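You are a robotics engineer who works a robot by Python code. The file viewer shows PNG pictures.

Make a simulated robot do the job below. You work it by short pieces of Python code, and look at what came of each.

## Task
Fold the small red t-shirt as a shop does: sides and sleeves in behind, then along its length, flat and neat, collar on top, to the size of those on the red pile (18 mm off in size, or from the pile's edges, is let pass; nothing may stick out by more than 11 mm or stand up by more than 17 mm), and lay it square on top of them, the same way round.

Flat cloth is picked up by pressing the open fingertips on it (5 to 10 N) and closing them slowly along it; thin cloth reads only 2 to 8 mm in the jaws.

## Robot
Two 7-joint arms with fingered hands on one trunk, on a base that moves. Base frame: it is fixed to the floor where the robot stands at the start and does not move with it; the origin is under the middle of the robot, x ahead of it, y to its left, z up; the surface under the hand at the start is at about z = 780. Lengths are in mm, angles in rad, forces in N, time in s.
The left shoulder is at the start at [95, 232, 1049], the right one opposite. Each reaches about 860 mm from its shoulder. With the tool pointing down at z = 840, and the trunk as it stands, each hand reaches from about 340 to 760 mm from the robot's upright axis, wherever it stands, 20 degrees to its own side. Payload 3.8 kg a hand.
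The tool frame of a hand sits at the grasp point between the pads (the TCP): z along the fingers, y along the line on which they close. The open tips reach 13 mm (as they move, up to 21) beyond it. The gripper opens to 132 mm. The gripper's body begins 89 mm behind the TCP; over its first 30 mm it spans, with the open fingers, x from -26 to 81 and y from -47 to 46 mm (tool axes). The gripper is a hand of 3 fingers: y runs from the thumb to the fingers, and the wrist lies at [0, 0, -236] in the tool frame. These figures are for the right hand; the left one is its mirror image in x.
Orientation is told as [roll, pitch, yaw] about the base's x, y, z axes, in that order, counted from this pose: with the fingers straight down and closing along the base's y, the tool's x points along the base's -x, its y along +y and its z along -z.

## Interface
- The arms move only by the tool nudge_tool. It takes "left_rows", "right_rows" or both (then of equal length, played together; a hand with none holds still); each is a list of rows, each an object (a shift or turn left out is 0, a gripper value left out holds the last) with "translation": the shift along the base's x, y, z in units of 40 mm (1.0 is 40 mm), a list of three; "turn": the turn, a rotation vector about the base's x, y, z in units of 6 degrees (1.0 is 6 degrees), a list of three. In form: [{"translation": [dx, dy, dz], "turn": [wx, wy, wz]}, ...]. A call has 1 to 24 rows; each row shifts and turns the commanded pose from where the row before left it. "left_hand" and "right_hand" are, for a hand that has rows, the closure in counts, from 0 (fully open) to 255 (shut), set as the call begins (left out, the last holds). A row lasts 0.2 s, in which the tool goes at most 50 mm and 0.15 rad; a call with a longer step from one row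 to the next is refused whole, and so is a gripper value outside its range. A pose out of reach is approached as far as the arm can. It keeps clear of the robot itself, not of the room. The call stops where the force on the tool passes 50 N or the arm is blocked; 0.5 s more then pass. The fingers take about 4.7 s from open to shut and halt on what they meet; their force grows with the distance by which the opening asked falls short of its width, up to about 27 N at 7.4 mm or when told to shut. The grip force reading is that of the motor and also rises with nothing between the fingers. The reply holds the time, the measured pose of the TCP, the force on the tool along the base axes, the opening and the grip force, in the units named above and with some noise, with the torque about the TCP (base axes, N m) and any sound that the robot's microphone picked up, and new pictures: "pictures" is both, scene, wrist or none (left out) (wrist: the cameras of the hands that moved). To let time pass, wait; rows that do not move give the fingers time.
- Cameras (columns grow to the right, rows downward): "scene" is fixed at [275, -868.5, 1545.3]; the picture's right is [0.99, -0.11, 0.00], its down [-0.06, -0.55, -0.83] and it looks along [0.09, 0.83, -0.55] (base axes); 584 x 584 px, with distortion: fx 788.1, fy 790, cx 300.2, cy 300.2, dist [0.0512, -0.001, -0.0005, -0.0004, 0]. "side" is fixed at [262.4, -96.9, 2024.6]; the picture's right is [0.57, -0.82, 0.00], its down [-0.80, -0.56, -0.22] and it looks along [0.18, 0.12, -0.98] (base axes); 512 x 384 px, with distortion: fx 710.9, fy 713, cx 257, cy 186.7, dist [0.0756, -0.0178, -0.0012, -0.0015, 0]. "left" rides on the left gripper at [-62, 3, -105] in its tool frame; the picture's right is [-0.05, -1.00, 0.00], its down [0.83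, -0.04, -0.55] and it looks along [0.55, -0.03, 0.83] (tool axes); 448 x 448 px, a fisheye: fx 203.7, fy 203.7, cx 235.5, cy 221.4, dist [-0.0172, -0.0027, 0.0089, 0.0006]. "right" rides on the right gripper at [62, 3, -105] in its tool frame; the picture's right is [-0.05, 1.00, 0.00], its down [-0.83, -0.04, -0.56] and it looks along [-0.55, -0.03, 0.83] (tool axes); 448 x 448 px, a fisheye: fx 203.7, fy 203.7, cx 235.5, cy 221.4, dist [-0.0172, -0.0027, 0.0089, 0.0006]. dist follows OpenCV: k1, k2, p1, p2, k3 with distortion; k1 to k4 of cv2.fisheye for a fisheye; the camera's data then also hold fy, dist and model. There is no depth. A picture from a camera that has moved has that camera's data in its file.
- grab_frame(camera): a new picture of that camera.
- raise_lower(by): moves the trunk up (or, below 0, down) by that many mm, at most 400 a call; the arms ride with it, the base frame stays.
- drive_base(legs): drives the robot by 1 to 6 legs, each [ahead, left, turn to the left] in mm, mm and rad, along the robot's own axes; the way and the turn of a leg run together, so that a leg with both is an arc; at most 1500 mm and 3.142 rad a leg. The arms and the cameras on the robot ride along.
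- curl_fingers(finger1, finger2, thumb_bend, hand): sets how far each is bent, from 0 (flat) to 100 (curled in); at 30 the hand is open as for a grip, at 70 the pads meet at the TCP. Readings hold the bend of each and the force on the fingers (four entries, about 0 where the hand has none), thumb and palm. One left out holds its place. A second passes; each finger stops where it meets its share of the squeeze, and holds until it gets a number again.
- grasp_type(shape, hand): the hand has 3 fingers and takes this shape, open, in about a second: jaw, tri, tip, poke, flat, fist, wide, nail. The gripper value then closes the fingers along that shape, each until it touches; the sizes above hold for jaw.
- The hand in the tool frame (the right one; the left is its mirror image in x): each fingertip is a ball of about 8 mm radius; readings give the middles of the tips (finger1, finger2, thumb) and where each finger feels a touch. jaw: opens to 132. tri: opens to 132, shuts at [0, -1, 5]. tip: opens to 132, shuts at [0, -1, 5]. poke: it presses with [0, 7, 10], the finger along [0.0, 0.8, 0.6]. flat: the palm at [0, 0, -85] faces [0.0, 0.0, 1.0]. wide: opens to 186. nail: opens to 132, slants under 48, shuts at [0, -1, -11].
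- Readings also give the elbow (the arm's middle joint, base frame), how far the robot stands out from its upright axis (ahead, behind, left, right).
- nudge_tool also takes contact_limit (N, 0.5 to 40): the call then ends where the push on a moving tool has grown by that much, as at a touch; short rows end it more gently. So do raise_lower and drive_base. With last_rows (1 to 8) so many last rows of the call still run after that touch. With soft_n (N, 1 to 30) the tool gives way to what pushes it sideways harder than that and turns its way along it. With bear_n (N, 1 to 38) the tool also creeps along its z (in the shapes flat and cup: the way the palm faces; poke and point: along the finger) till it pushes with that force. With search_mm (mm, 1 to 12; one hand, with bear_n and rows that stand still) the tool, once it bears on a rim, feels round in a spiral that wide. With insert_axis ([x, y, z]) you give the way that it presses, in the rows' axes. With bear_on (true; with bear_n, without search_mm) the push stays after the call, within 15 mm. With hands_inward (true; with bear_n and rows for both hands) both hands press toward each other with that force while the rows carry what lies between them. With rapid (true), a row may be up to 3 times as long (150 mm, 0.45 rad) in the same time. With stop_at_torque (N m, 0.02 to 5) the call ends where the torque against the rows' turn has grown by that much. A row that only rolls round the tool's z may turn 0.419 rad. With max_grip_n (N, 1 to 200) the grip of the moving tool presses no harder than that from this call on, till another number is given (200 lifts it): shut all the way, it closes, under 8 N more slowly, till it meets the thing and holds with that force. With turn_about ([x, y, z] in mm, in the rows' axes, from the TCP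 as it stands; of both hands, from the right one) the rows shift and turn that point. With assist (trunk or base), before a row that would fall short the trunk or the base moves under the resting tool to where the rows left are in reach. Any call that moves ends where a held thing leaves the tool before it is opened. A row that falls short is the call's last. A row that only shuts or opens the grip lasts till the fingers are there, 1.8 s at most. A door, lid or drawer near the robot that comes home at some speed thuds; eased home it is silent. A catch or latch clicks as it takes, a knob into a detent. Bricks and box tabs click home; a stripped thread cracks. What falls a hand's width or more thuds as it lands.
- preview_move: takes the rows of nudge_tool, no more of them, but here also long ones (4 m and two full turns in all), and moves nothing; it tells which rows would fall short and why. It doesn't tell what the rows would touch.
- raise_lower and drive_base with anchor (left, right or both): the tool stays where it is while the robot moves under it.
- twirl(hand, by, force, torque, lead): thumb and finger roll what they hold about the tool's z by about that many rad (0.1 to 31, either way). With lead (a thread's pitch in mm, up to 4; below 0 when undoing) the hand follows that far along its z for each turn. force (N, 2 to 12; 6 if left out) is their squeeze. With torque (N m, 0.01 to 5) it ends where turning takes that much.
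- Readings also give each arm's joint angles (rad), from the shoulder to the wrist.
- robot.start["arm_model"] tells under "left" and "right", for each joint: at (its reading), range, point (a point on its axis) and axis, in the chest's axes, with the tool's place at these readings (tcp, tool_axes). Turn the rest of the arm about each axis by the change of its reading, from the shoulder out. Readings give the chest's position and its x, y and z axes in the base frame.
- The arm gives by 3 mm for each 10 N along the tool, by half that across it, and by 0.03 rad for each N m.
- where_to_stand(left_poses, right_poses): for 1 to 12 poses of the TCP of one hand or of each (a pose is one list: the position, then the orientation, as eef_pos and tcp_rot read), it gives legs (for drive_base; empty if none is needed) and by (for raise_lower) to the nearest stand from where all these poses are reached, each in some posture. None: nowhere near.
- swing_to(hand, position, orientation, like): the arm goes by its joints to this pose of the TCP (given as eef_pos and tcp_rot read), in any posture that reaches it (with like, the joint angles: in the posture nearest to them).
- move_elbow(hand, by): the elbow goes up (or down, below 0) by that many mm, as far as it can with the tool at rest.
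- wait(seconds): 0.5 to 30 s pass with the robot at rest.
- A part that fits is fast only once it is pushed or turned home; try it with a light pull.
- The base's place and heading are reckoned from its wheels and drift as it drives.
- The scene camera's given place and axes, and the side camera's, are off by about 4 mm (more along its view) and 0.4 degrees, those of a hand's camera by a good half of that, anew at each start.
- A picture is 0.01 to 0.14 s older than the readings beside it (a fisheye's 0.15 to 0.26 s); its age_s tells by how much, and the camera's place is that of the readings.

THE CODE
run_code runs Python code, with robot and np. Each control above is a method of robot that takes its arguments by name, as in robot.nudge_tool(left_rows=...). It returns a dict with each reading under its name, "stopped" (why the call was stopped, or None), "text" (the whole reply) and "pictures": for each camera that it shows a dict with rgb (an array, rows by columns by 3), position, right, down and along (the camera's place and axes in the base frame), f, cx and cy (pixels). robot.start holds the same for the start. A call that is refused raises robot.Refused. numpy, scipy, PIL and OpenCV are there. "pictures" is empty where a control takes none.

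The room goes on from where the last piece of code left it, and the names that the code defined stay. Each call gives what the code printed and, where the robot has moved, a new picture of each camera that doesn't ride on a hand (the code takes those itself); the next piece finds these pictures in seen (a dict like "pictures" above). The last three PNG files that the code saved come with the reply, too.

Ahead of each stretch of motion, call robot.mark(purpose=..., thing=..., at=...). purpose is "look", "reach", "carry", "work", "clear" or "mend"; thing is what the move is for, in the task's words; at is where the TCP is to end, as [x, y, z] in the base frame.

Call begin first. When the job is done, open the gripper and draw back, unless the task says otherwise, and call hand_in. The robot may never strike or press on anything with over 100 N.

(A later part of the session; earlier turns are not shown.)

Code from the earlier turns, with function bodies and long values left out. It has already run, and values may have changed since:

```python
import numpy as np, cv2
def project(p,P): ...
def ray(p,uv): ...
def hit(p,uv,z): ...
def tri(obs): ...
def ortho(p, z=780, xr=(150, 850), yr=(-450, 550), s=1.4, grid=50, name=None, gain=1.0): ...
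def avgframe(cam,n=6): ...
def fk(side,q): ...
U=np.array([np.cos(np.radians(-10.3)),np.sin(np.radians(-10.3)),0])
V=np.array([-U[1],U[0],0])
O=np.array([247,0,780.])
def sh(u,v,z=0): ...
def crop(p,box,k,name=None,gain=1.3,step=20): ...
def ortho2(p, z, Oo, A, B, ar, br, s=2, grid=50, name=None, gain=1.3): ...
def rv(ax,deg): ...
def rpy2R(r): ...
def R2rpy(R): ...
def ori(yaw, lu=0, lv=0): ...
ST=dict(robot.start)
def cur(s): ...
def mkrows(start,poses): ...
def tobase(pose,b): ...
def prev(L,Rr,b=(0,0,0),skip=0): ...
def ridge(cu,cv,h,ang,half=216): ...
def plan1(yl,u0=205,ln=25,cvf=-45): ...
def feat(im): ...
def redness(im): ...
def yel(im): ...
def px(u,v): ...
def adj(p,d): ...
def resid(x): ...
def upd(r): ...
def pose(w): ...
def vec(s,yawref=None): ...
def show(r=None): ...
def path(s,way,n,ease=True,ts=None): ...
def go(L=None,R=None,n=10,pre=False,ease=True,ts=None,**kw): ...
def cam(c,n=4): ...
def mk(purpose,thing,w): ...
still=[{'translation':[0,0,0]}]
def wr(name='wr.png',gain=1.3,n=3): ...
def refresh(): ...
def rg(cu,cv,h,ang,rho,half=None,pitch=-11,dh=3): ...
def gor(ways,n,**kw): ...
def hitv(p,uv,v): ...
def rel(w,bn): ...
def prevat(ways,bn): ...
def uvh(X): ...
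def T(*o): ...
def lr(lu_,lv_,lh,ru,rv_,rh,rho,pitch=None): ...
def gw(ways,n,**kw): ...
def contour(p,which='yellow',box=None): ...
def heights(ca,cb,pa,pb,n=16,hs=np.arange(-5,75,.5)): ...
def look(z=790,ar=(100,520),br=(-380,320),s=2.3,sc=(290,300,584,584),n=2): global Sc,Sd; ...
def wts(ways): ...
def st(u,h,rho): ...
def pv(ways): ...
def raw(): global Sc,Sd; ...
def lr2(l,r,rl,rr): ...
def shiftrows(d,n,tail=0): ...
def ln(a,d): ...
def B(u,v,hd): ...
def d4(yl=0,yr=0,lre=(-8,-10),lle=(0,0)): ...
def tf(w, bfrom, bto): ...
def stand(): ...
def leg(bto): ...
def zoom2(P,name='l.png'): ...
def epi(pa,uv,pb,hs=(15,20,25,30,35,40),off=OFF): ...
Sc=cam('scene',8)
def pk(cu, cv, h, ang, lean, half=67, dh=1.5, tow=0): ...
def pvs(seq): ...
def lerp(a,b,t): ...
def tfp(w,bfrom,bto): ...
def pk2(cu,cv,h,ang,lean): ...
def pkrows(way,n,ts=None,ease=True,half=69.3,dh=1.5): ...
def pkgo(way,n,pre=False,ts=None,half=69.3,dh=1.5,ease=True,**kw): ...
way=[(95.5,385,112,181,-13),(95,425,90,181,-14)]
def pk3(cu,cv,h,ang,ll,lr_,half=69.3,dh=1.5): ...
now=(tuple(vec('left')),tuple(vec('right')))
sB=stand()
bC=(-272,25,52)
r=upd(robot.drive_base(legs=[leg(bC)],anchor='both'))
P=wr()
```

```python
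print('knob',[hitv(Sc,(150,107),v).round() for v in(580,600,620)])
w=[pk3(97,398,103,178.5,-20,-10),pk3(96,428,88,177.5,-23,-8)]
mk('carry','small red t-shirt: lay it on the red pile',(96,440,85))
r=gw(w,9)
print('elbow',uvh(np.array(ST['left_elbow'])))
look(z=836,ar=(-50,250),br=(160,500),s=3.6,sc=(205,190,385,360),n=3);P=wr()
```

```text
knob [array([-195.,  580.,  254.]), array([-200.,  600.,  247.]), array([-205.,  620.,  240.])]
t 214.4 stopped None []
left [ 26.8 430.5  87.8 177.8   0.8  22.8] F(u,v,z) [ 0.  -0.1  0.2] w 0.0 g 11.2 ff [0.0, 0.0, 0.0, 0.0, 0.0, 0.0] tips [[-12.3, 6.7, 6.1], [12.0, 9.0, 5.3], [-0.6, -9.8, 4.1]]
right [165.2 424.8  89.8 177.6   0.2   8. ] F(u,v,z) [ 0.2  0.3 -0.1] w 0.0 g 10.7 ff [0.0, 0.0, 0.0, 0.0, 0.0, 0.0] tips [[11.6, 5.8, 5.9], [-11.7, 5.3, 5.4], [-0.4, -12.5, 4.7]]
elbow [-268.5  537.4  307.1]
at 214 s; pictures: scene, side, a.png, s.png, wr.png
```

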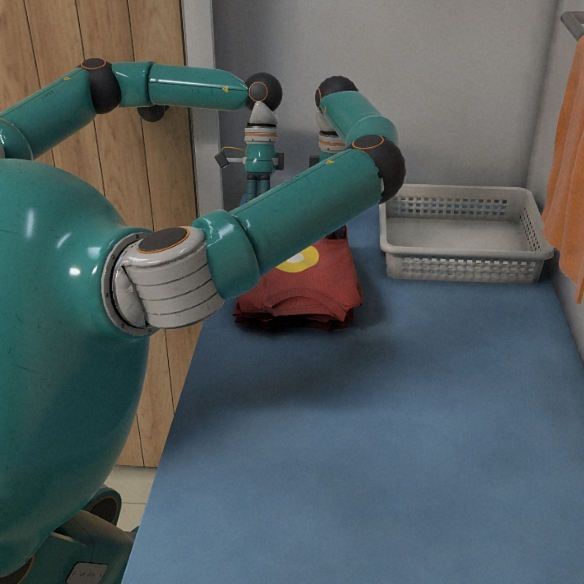

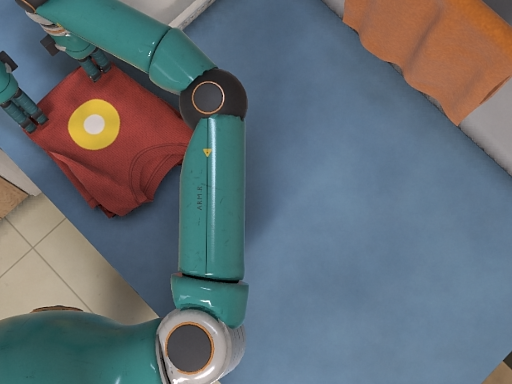

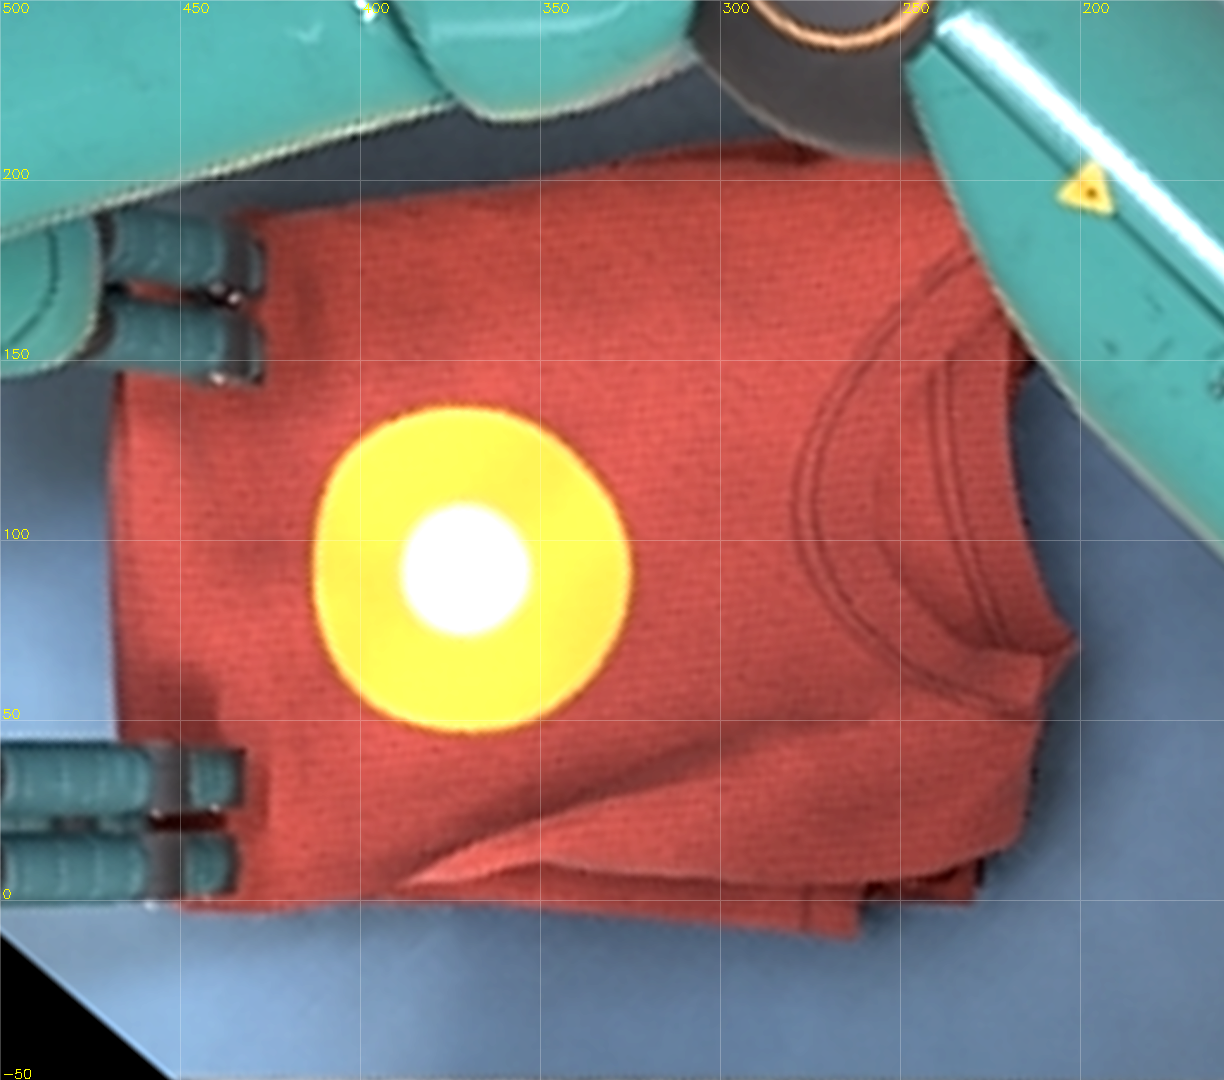

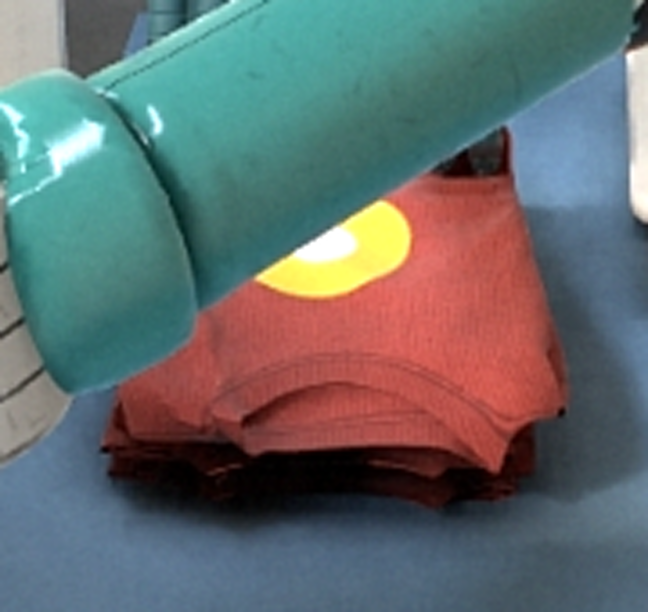

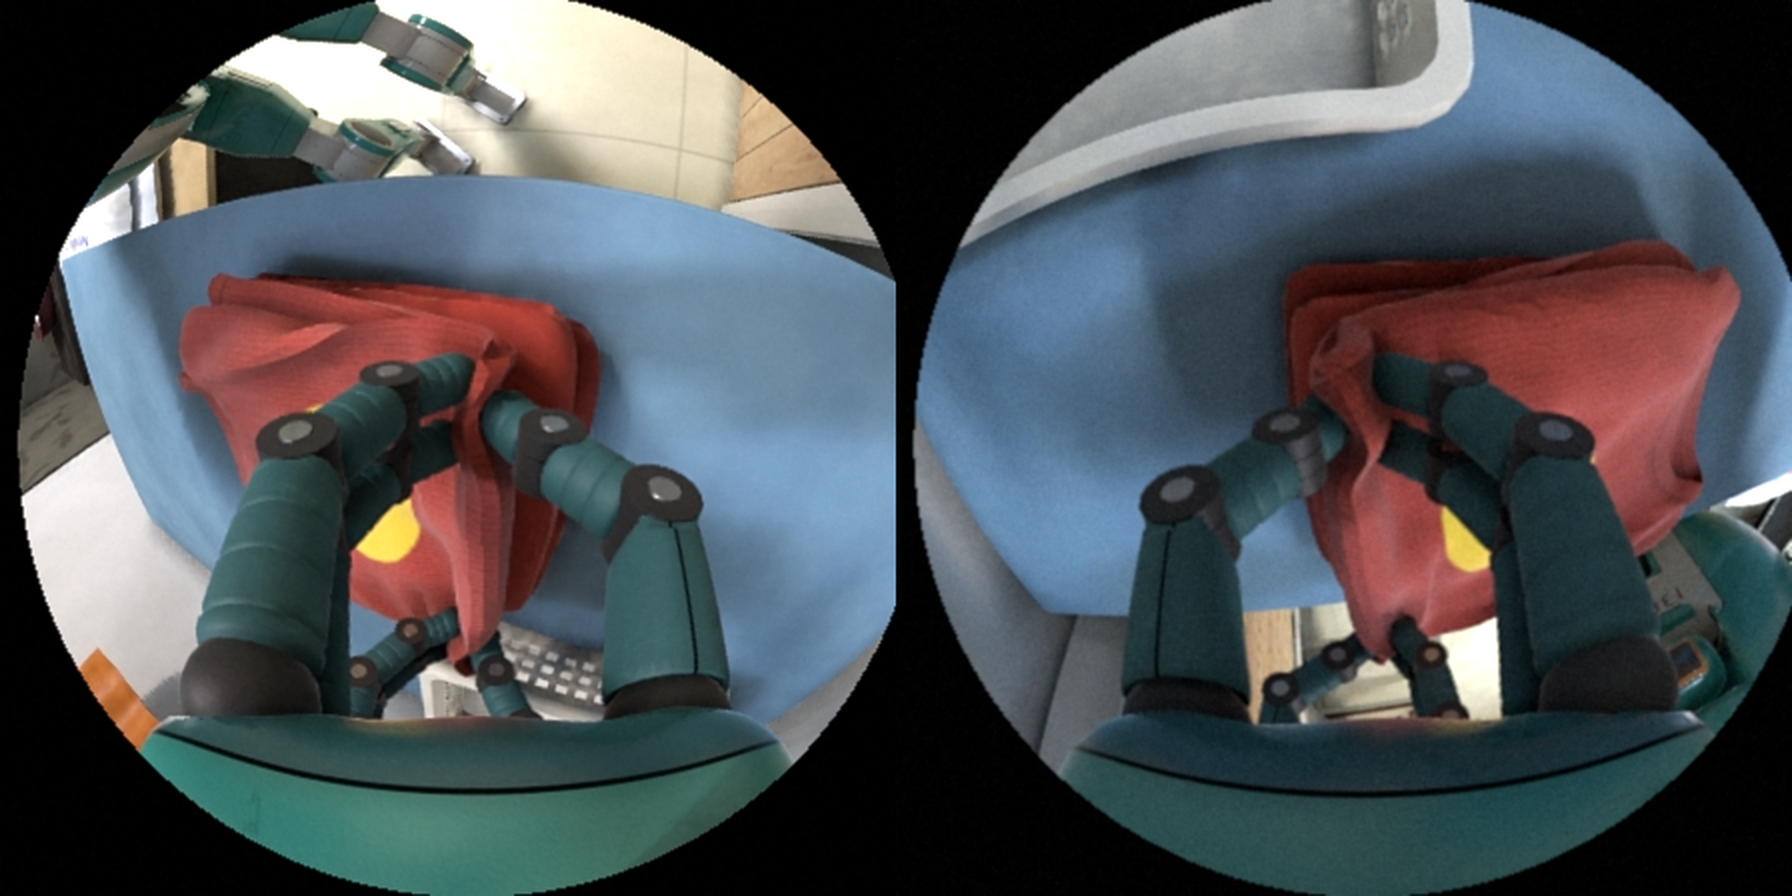

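```python
Lp=[(27,440,79,178,0.6,17),(27,455,75,179,0.2,9),(27,486,73,180,0,0)]
Rp=[(165,434,81,178,0.2,6),(165,449,77,179,0,3),(165,482,75,180,0,-2)]
mk('clear','small red t-shirt: let go of the fold and sweep it flat',Rp[-1])
r=go(Lp,Rp,14,ts=[0.22,0.55,1],left_hand=178,right_hand=178)
print('elbow',uvh(np.array(ST['left_elbow'])))
look(z=836,ar=(-50,250),br=(160,500),s=3.6,sc=(205,190,385,360),n=3);P=wr()
```

```text
t 217.6 stopped None []
left [ 27.1 486.4  73.1 179.6   0.2   0.3] F(u,v,z) [0.  0.  0.3] w 40.2 g 0.1 ff [0.0, 0.0, 0.0, 0.0, 0.0, 0.0] tips [[-12.3, 28.4, 4.9], [12.6, 28.3, 4.7], [0.5, -29.0, 3.6]]
right [164.6 482.1  75.  179.9   0.2  -1.9] F(u,v,z) [0.4 0.3 0. ] w 40.9 g 0.1 ff [0.0, 0.1, 0.0, 0.0, 0.1, 0.0] tips [[12.7, 28.2, 4.8], [-11.5, 28.0, 5.1], [-0.2, -29.2, 3.8]]
elbow [-266.4  531.8  333.1]
at 218 s; pictures: scene, side, a.png, s.png, wr.png
```

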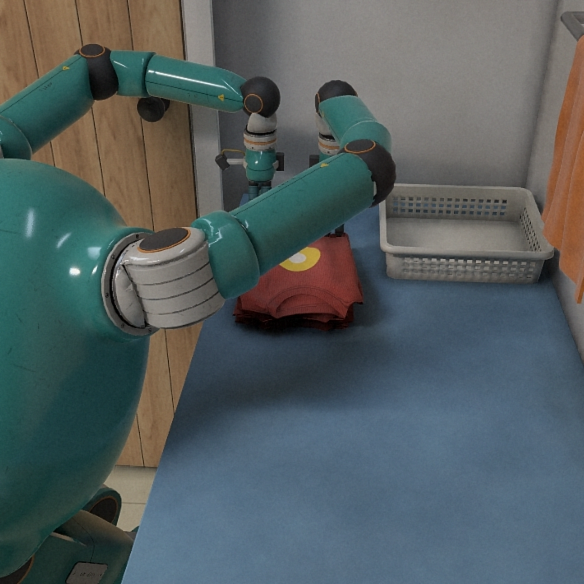

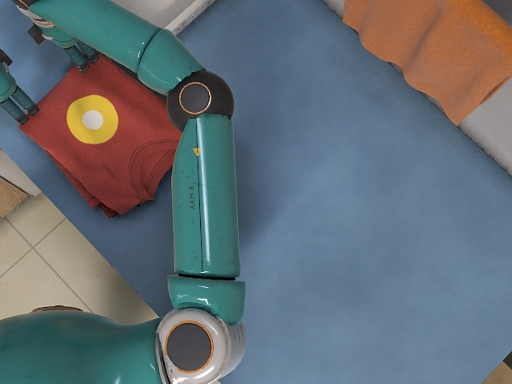

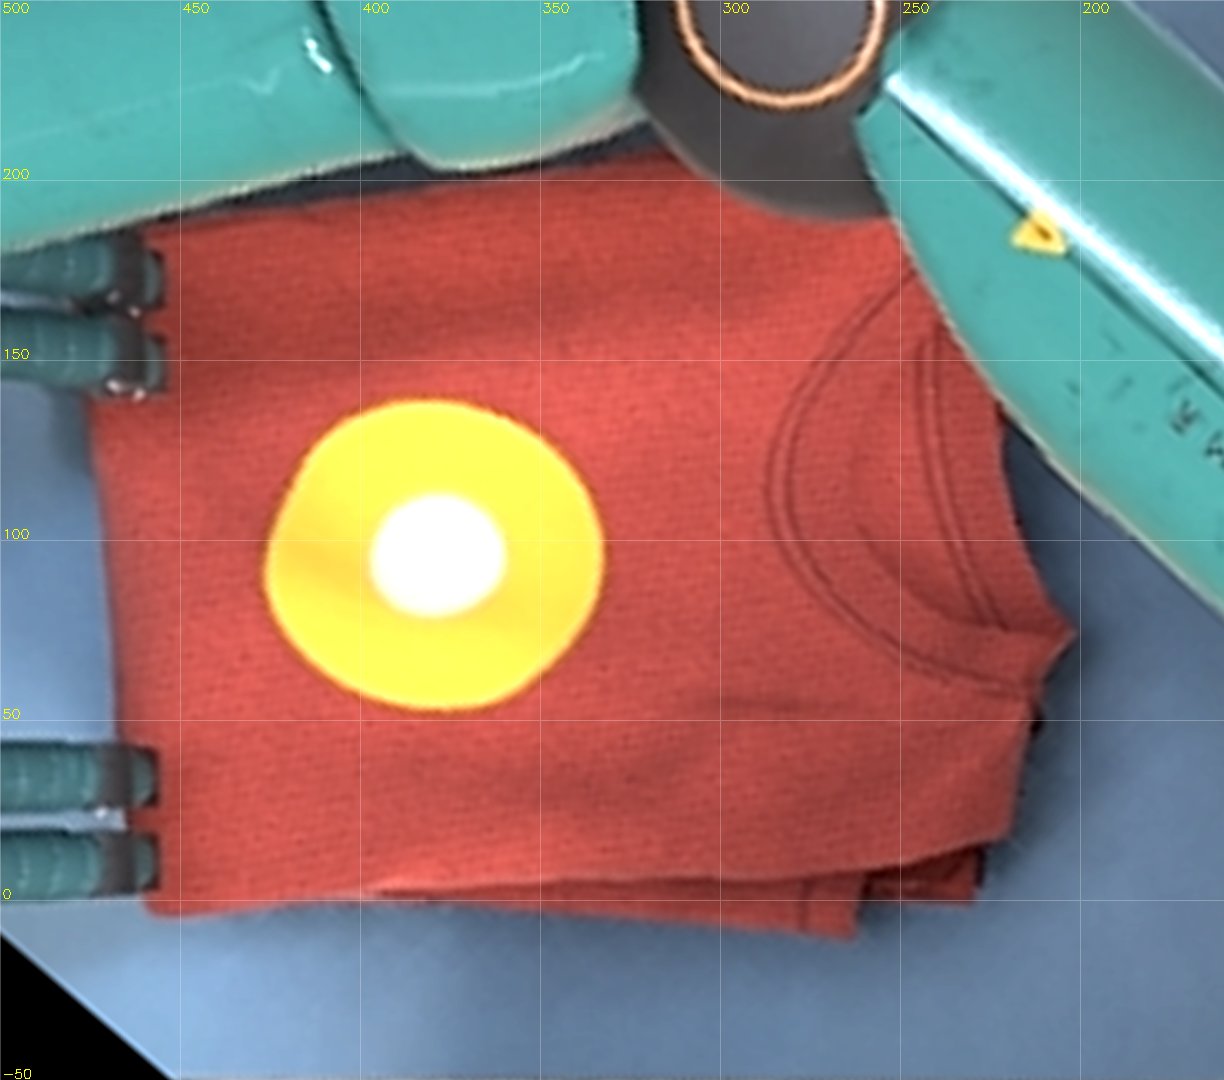

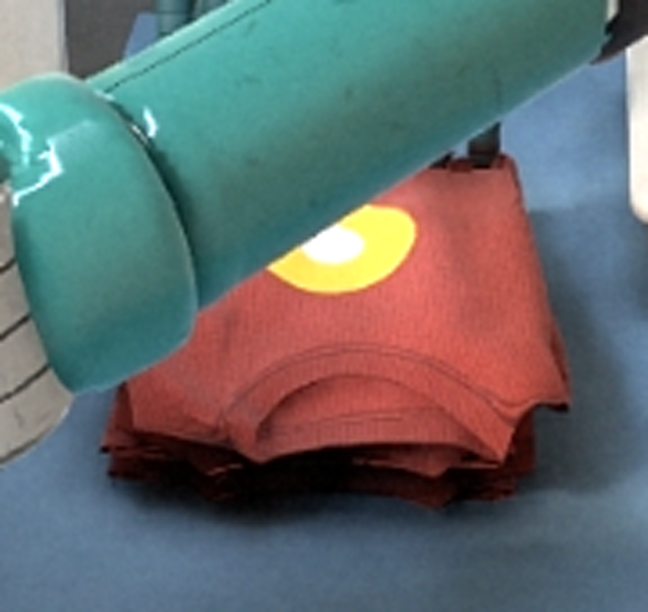

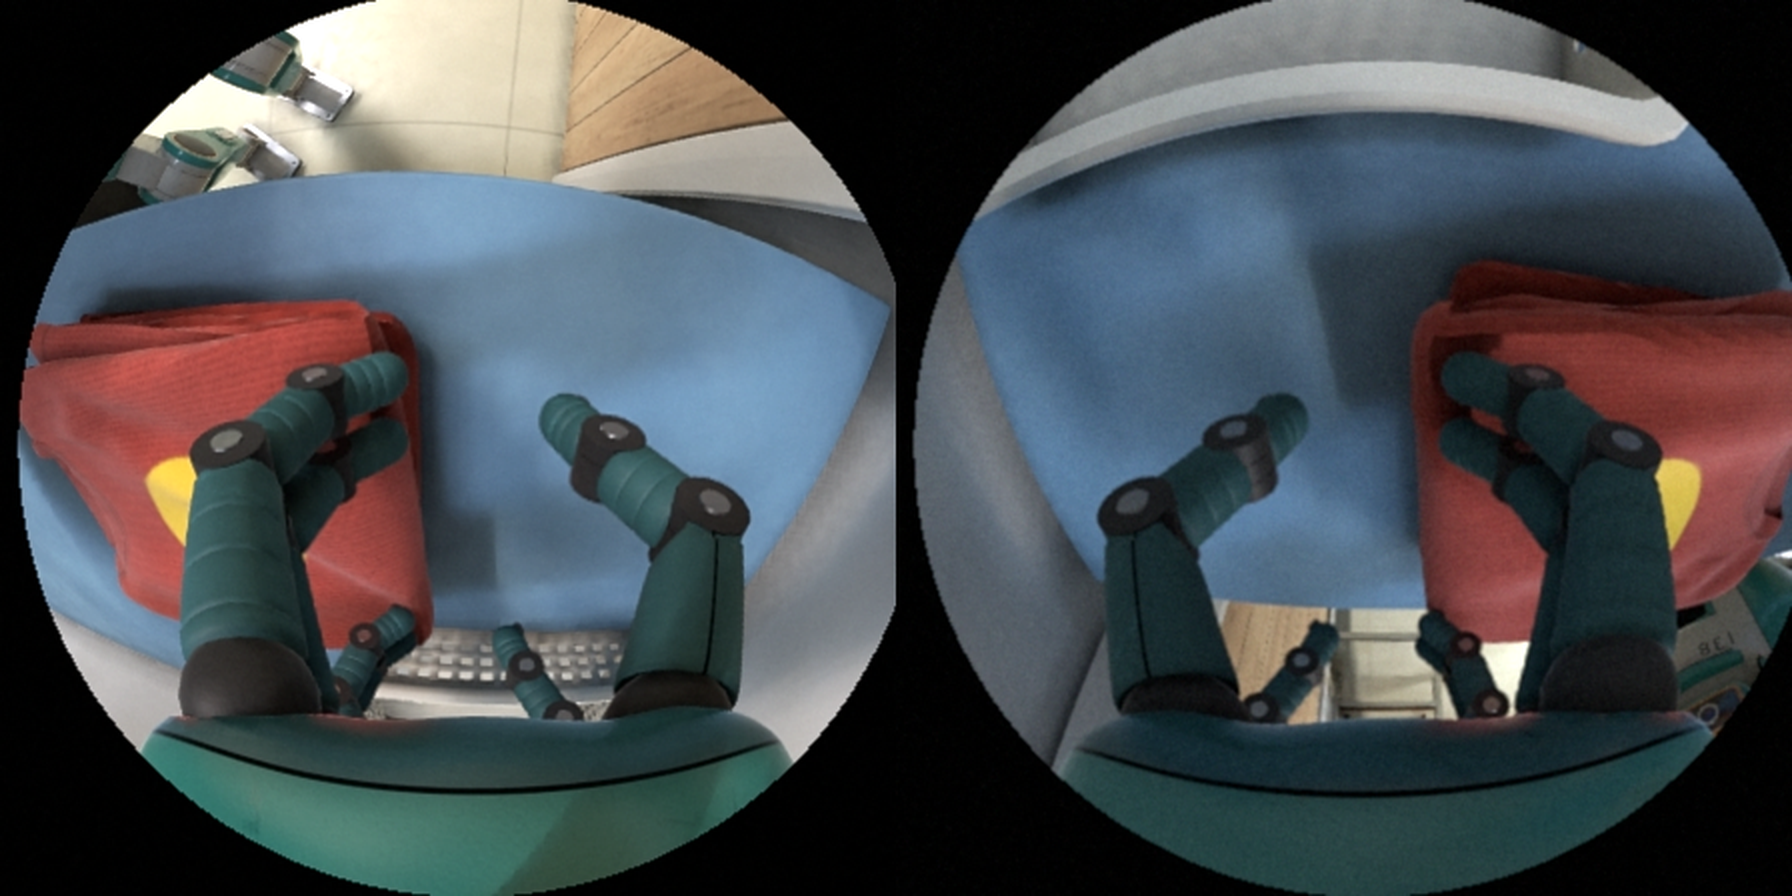

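```python
look(z=836,ar=(-50,250),br=(160,500),s=3.6,sc=(205,190,385,360))
```

```text
at 218 s; pictures: a.png, s.png
```

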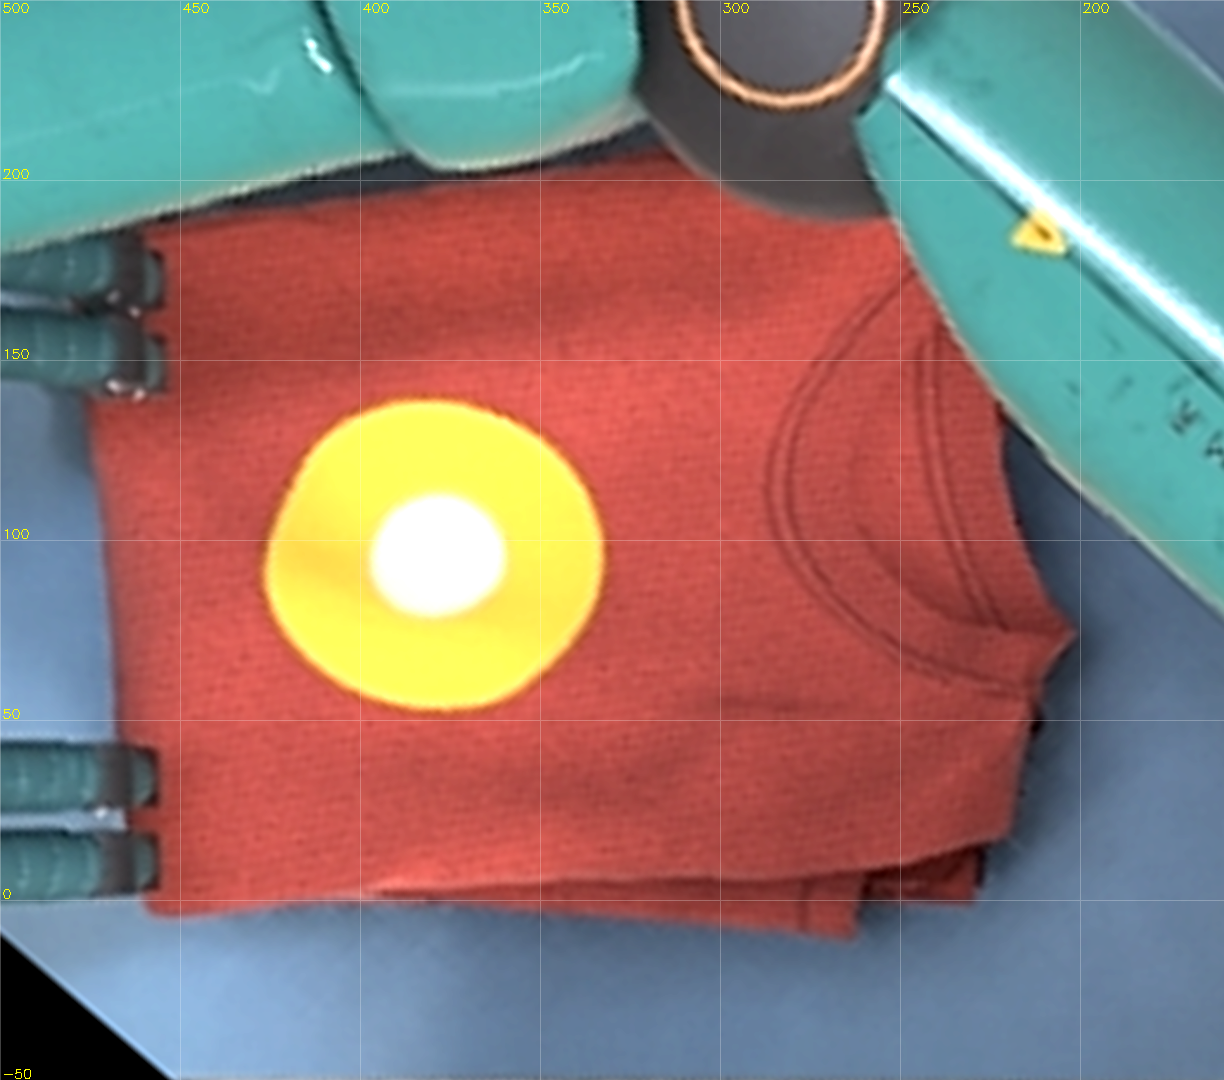

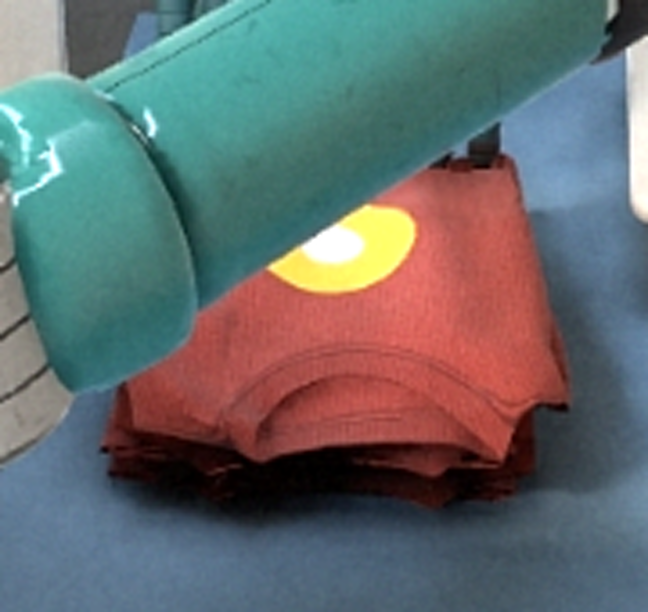

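```python
refresh();show()
mk('reach','top half of the folded red t-shirt',(38,398,72))
L=[(30,470,92,180,0,0),(36,420,94,180,0,0),(38,398,82,180,0,0)]
R=[(162,466,94,180,0,0),(155,420,96,180,0,0),(152,400,84,180,0,0)]
go(L,R,7,pre=True)
go(L,R,7)
P=wr()
look(z=836,ar=(-50,250),br=(160,500),s=3.6,sc=(205,190,385,360))
```

```text
left [ 28.3 485.5  73.  179.7   0.2   0.2] F(u,v,z) [0.  0.  0.3] w 40.2 g 0.1 ff [0.0, 0.0, 0.0, 0.0, 0.0, 0.0] tips [[-12.3, 28.4, 4.9], [12.6, 28.3, 4.7], [0.5, -29.0, 3.6]]
right [165.4 482.7  75.1 179.8   0.2  -2. ] F(u,v,z) [0.4 0.3 0. ] w 40.9 g 0.1 ff [0.0, 0.1, 0.0, 0.0, 0.1, 0.0] tips [[12.7, 28.2, 4.8], [-11.5, 28.0, 5.1], [-0.2, -29.2, 3.8]]
left_rows max step 32.429969010385136 0.23176873800311165
right_rows max step 29.704943242815716 1.0483536977876666
every row is in reach
left fingertips at the last pose, as now bent (base frame): [[338.0, 360.0, 857.0], [361.0, 356.0, 857.0], [359.0, 414.0, 858.0]]
right fingertips at the last pose, as now bent (base frame): [[474.0, 336.0, 858.0], [451.0, 340.0, 858.0], [472.0, 394.0, 859.0]]
t 219.5 stopped None []
left [ 36.4 398.7  82.5 180.1   0.2   0.1] F(u,v,z) [0.  0.3 0.5] w 40.2 g 0.1 ff [0.1, 0.0, 0.0, 0.0, 0.0, 0.0] tips [[-12.3, 28.4, 4.9], [12.6, 28.3, 4.7], [0.5, -29.0, 3.6]]
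right [151.2 399.2  83.5 179.9  -0.   -0.1] F(u,v,z) [ 0.3  0.7 -0.3] w 40.9 g 0.0 ff [0.0, 0.2, 0.1, 0.0, 0.0, 0.0] tips [[12.7, 28.2, 4.8], [-11.5, 28.0, 5.1], [-0.2, -29.2, 3.8]]
at 219 s; pictures: scene, side, wr.png, a.png, s.png
```

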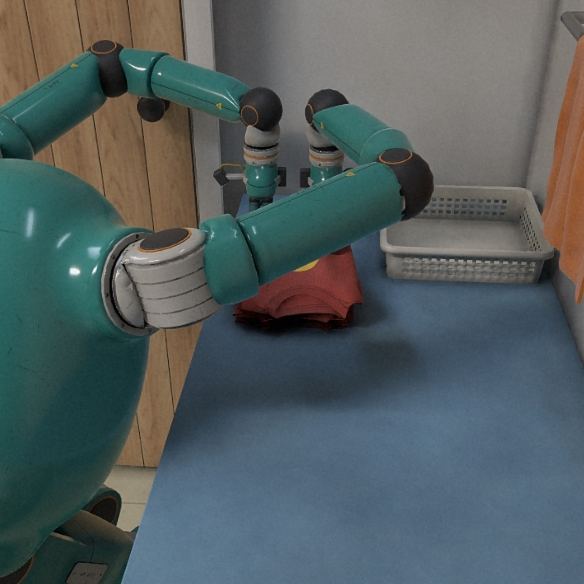

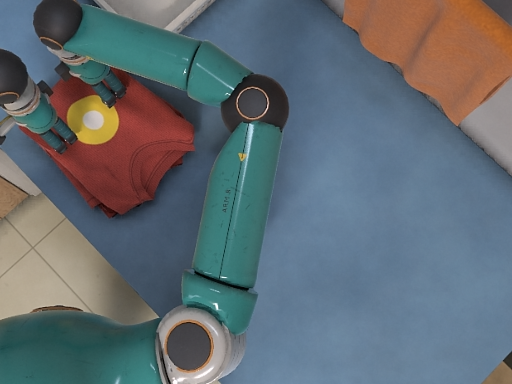

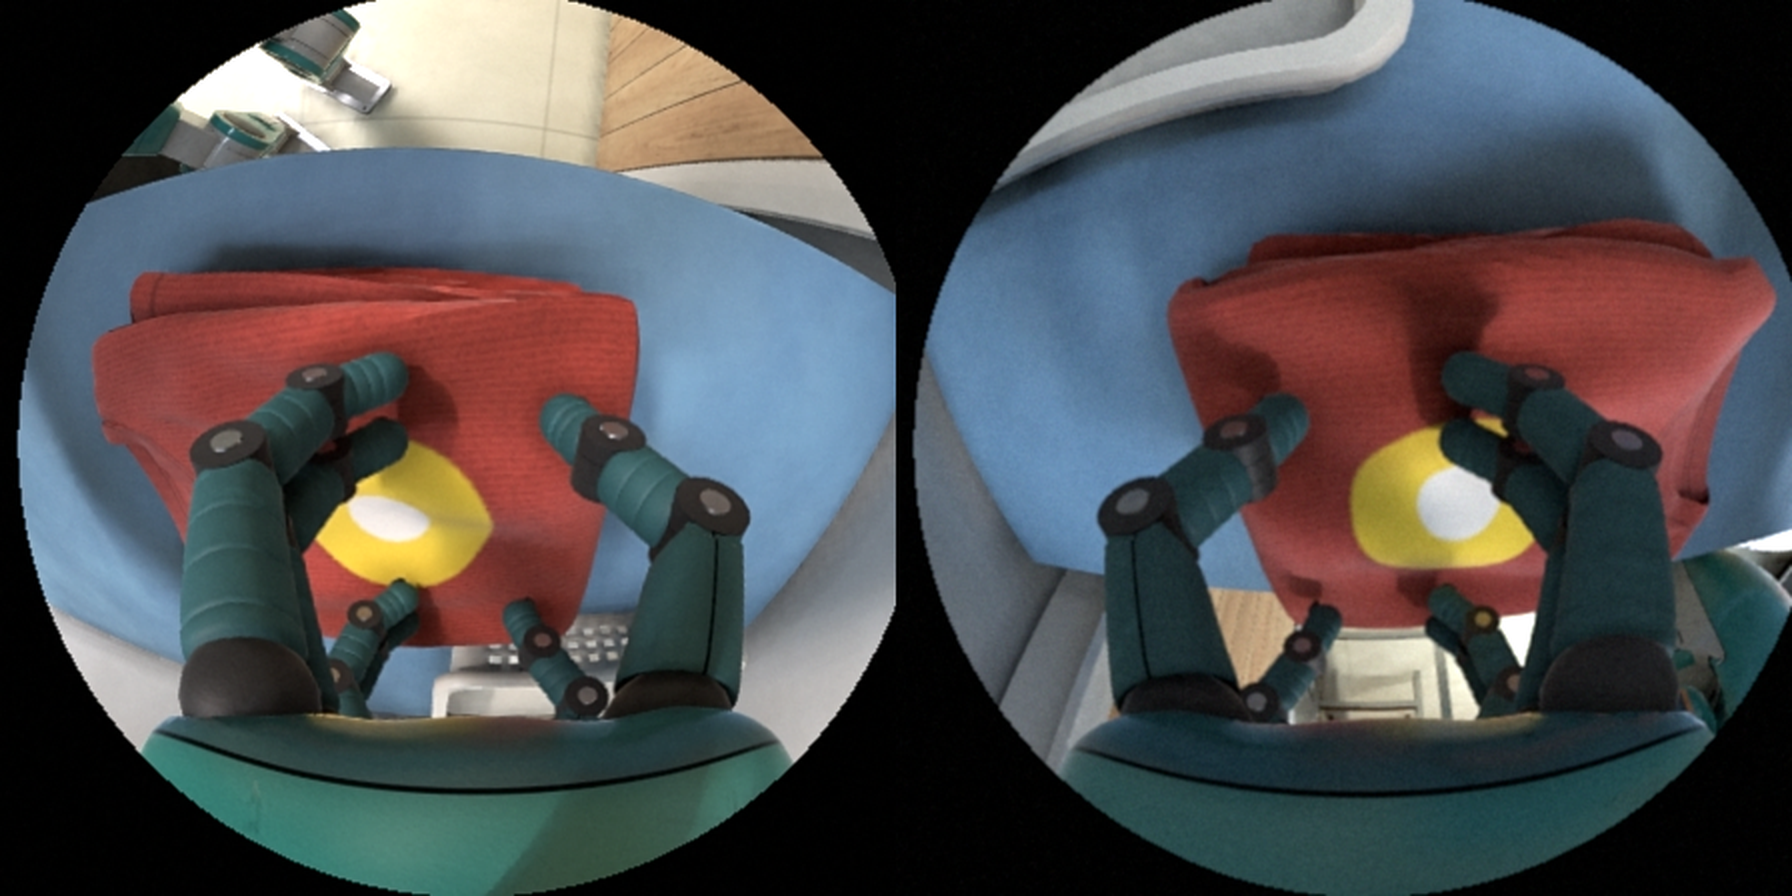

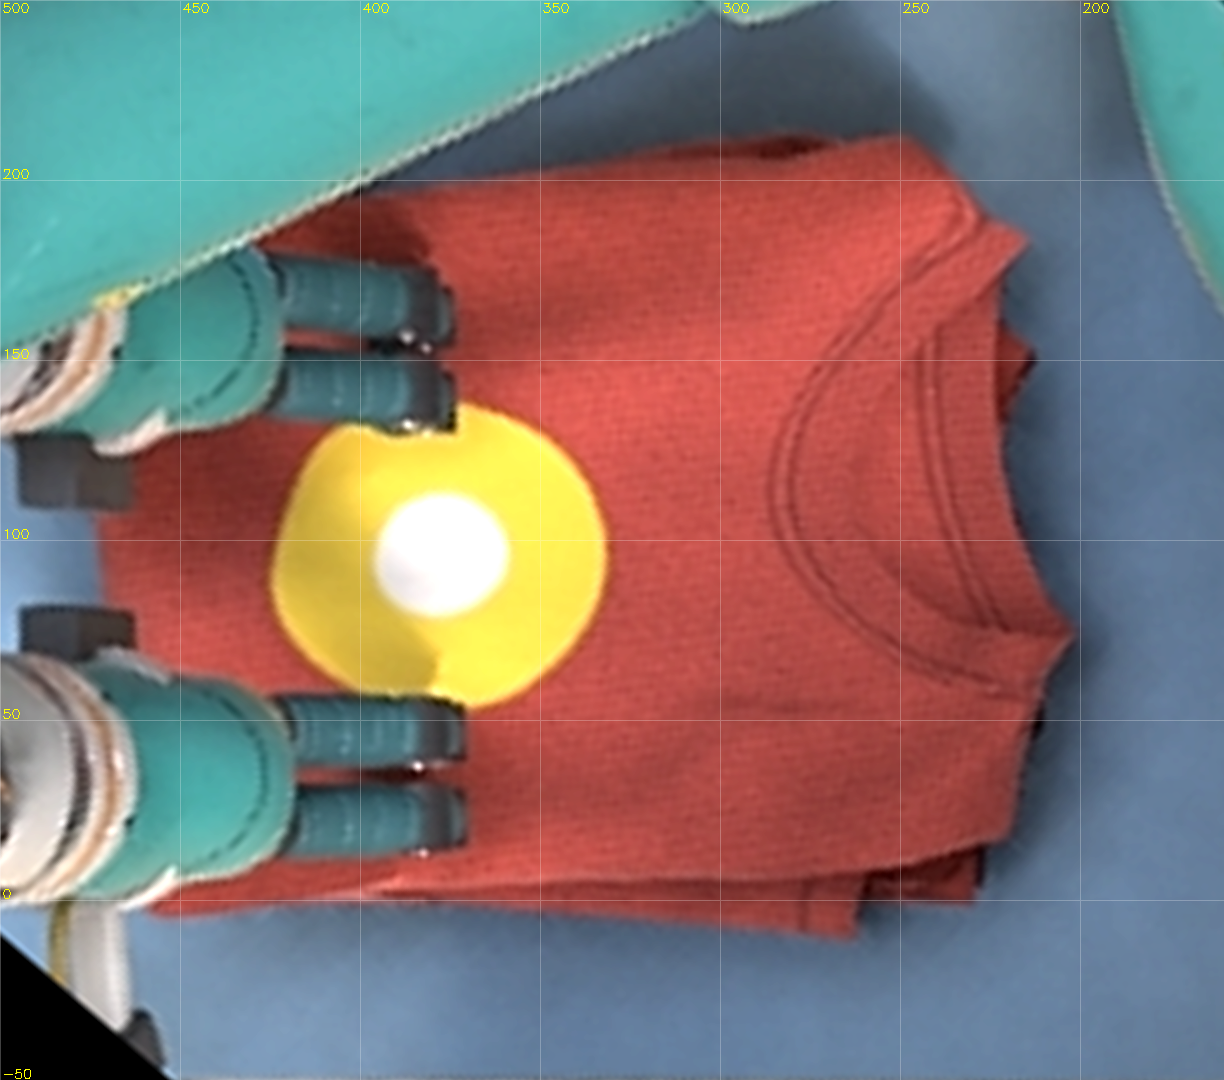

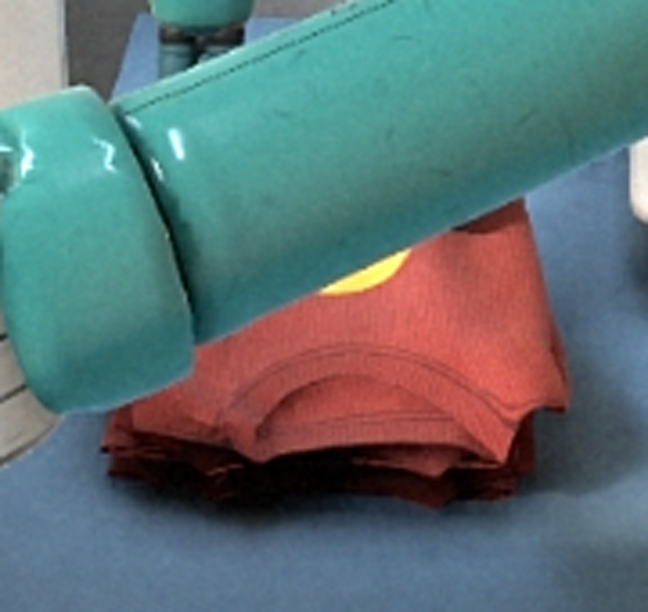

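```python
mk('work','top half of the folded red t-shirt',(37,424,68))
go([(37,399,70,180,0,0)],[(151,399,71.5,180,0,0)],2,ease=False)
r=upd(robot.nudge_tool(left_rows=still*3+shiftrows(V*26,5),right_rows=still*3+shiftrows(V*21,5),bear_n=2));show(r)
P=wr()
look(z=836,ar=(-50,250),br=(160,500),s=3.6,sc=None)
```

```text
t 220.4 stopped None []
left [ 37.4 398.8  70.5 180.1  -0.3   0.2] F(u,v,z) [-0.3  0.   0.7] w 40.2 g 0.1 ff [0.0, 0.1, 0.0, 0.0, 0.0, 0.0] tips [[-12.3, 28.4, 4.9], [12.6, 28.3, 4.7], [0.5, -29.0, 3.6]]
right [151.2 399.3  72.  180.4   0.   -0. ] F(u,v,z) [0.4 0.3 0.1] w 40.9 g 0.0 ff [0.0, 0.1, 0.0, 0.0, 0.0, 0.1] tips [[12.7, 28.2, 4.8], [-11.5, 28.0, 5.1], [-0.2, -29.2, 3.8]]
t 222.6 stopped None []
left [ 36.7 424.7  67.8 180.1  -0.2   0.2] F(u,v,z) [ 0.2 -0.6  1.2] w 40.2 g 0.1 ff [0.0, 0.0, 0.1, 0.0, 0.0, 0.0] tips [[-12.3, 28.4, 4.9], [12.6, 28.3, 4.7], [0.5, -29.0, 3.6]]
right [151.2 419.4  68.5 180.4  -0.    0.1] F(u,v,z) [ 0.6 -0.8  2. ] w 38.1 g 0.1 ff [0.0, 0.1, 0.0, 0.1, 0.0, 0.0] tips [[11.9, 28.9, 5.3], [-11.5, 28.0, 5.1], [-0.2, -29.2, 3.8]]
at 225 s; pictures: scene, side, wr.png, a.png
```

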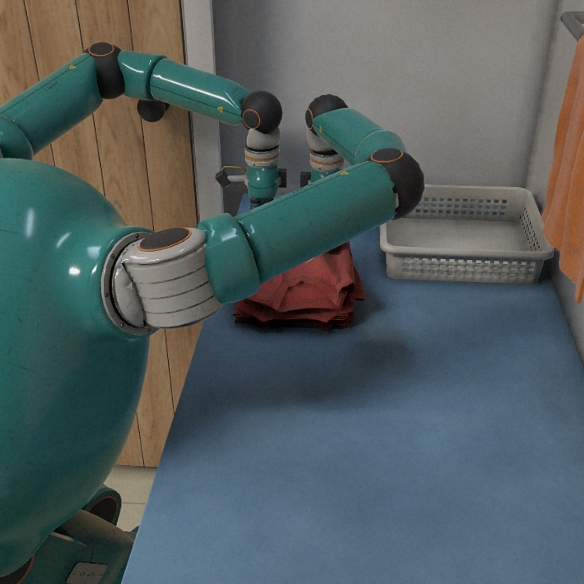

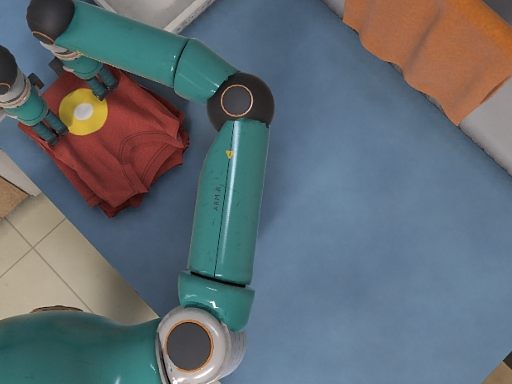

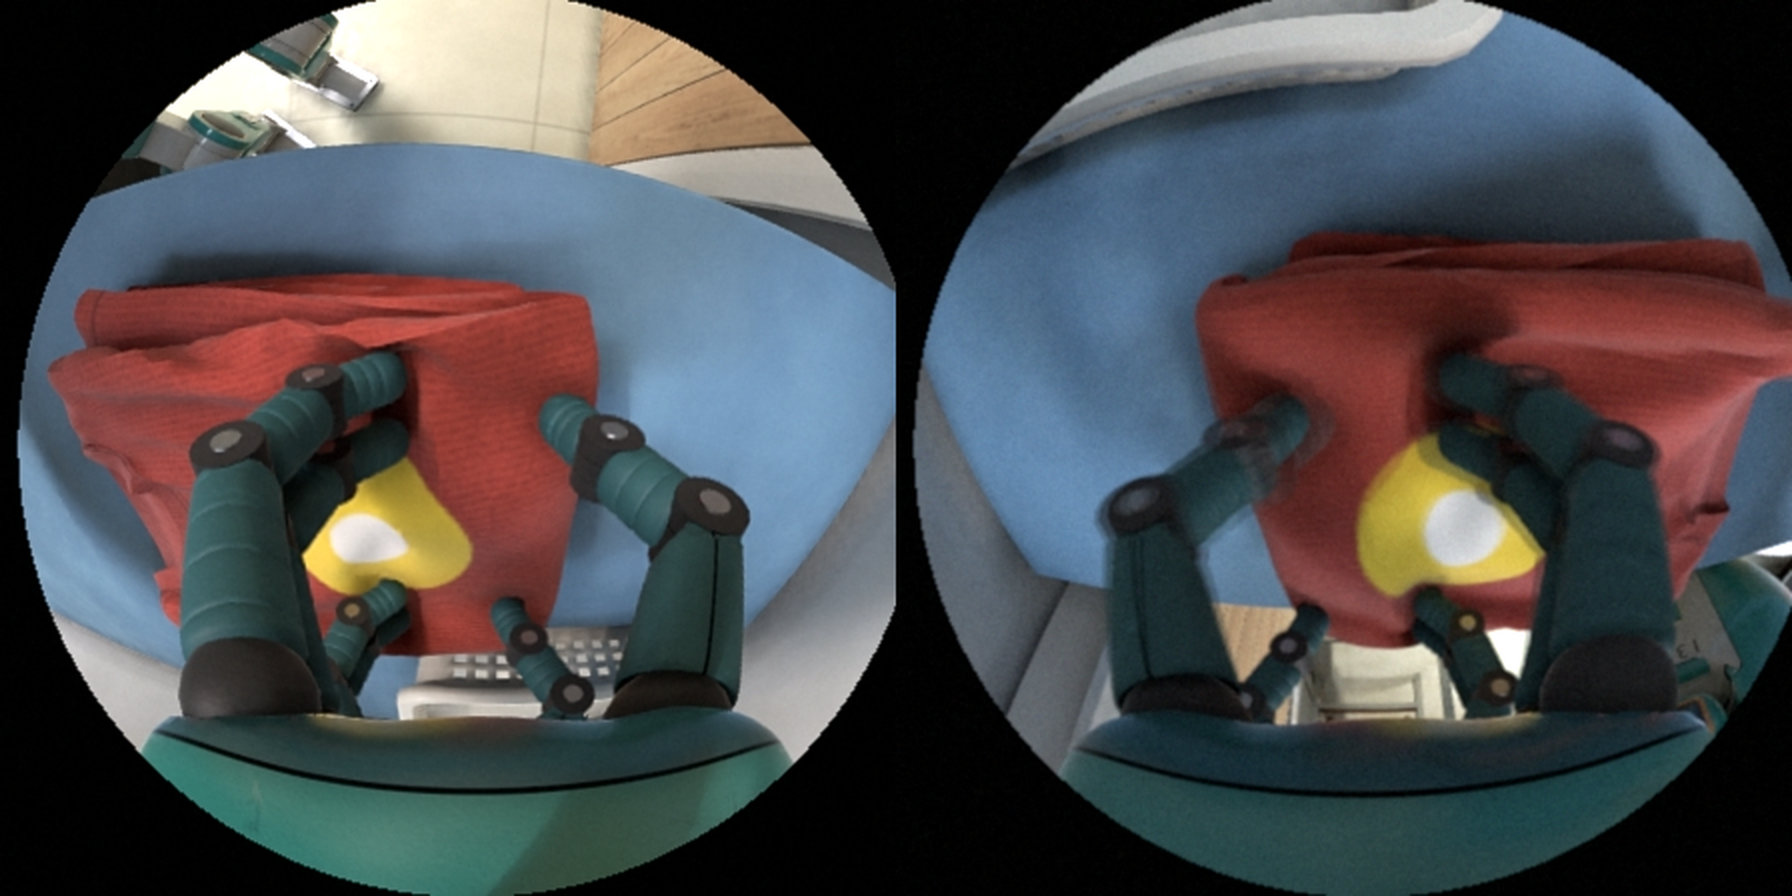

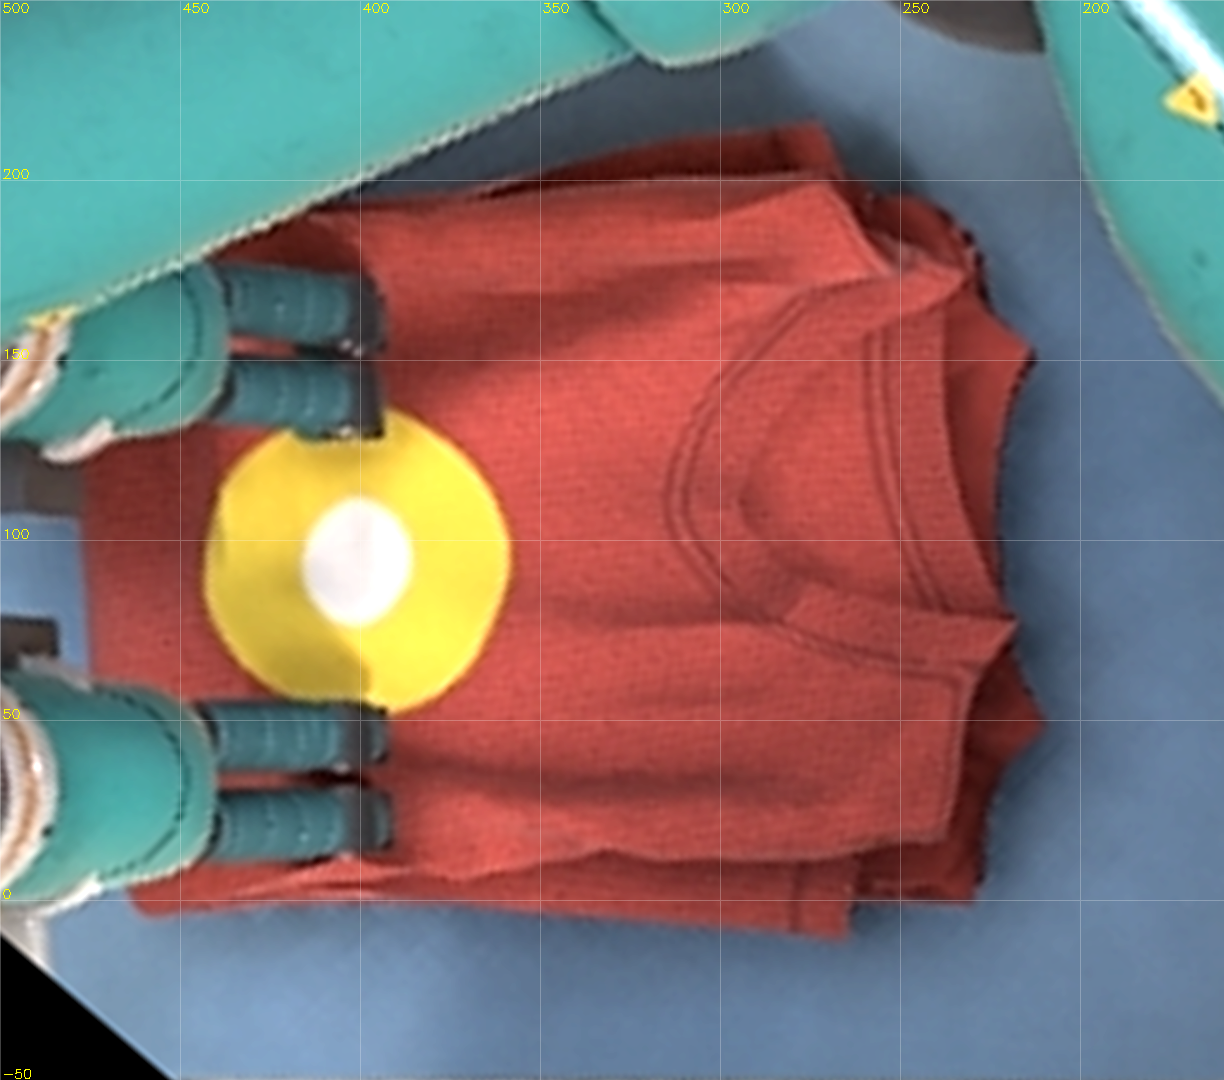

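```python
refresh();show()
P=wr()
crop(P['left'],(10,110,230,300),5.5,'l.png',gain=1.4,step=1000)
crop(P['right'],(230,90,448,290),5.5,'r.png',gain=1.8,step=1000)
Sc=cam('scene',6);crop(Sc,(225,235,375,340),8,'s.png',gain=2.0,step=1000)
```

```text
left [ 37.7 424.   67.9 180.2  -0.3   0.1] F(u,v,z) [ 0.2 -0.6  1.2] w 40.2 g 0.1 ff [0.0, 0.0, 0.1, 0.0, 0.0, 0.0] tips [[-12.3, 28.4, 4.9], [12.6, 28.3, 4.7], [0.5, -29.0, 3.6]]
right [152.2 420.3  68.1 180.4  -0.   -0.1] F(u,v,z) [ 0.6 -0.8  2. ] w 38.1 g 0.1 ff [0.0, 0.1, 0.0, 0.1, 0.0, 0.0] tips [[11.9, 28.9, 5.3], [-11.5, 28.0, 5.1], [-0.2, -29.2, 3.8]]
at 225 s; pictures: l.png, r.png, s.png
```

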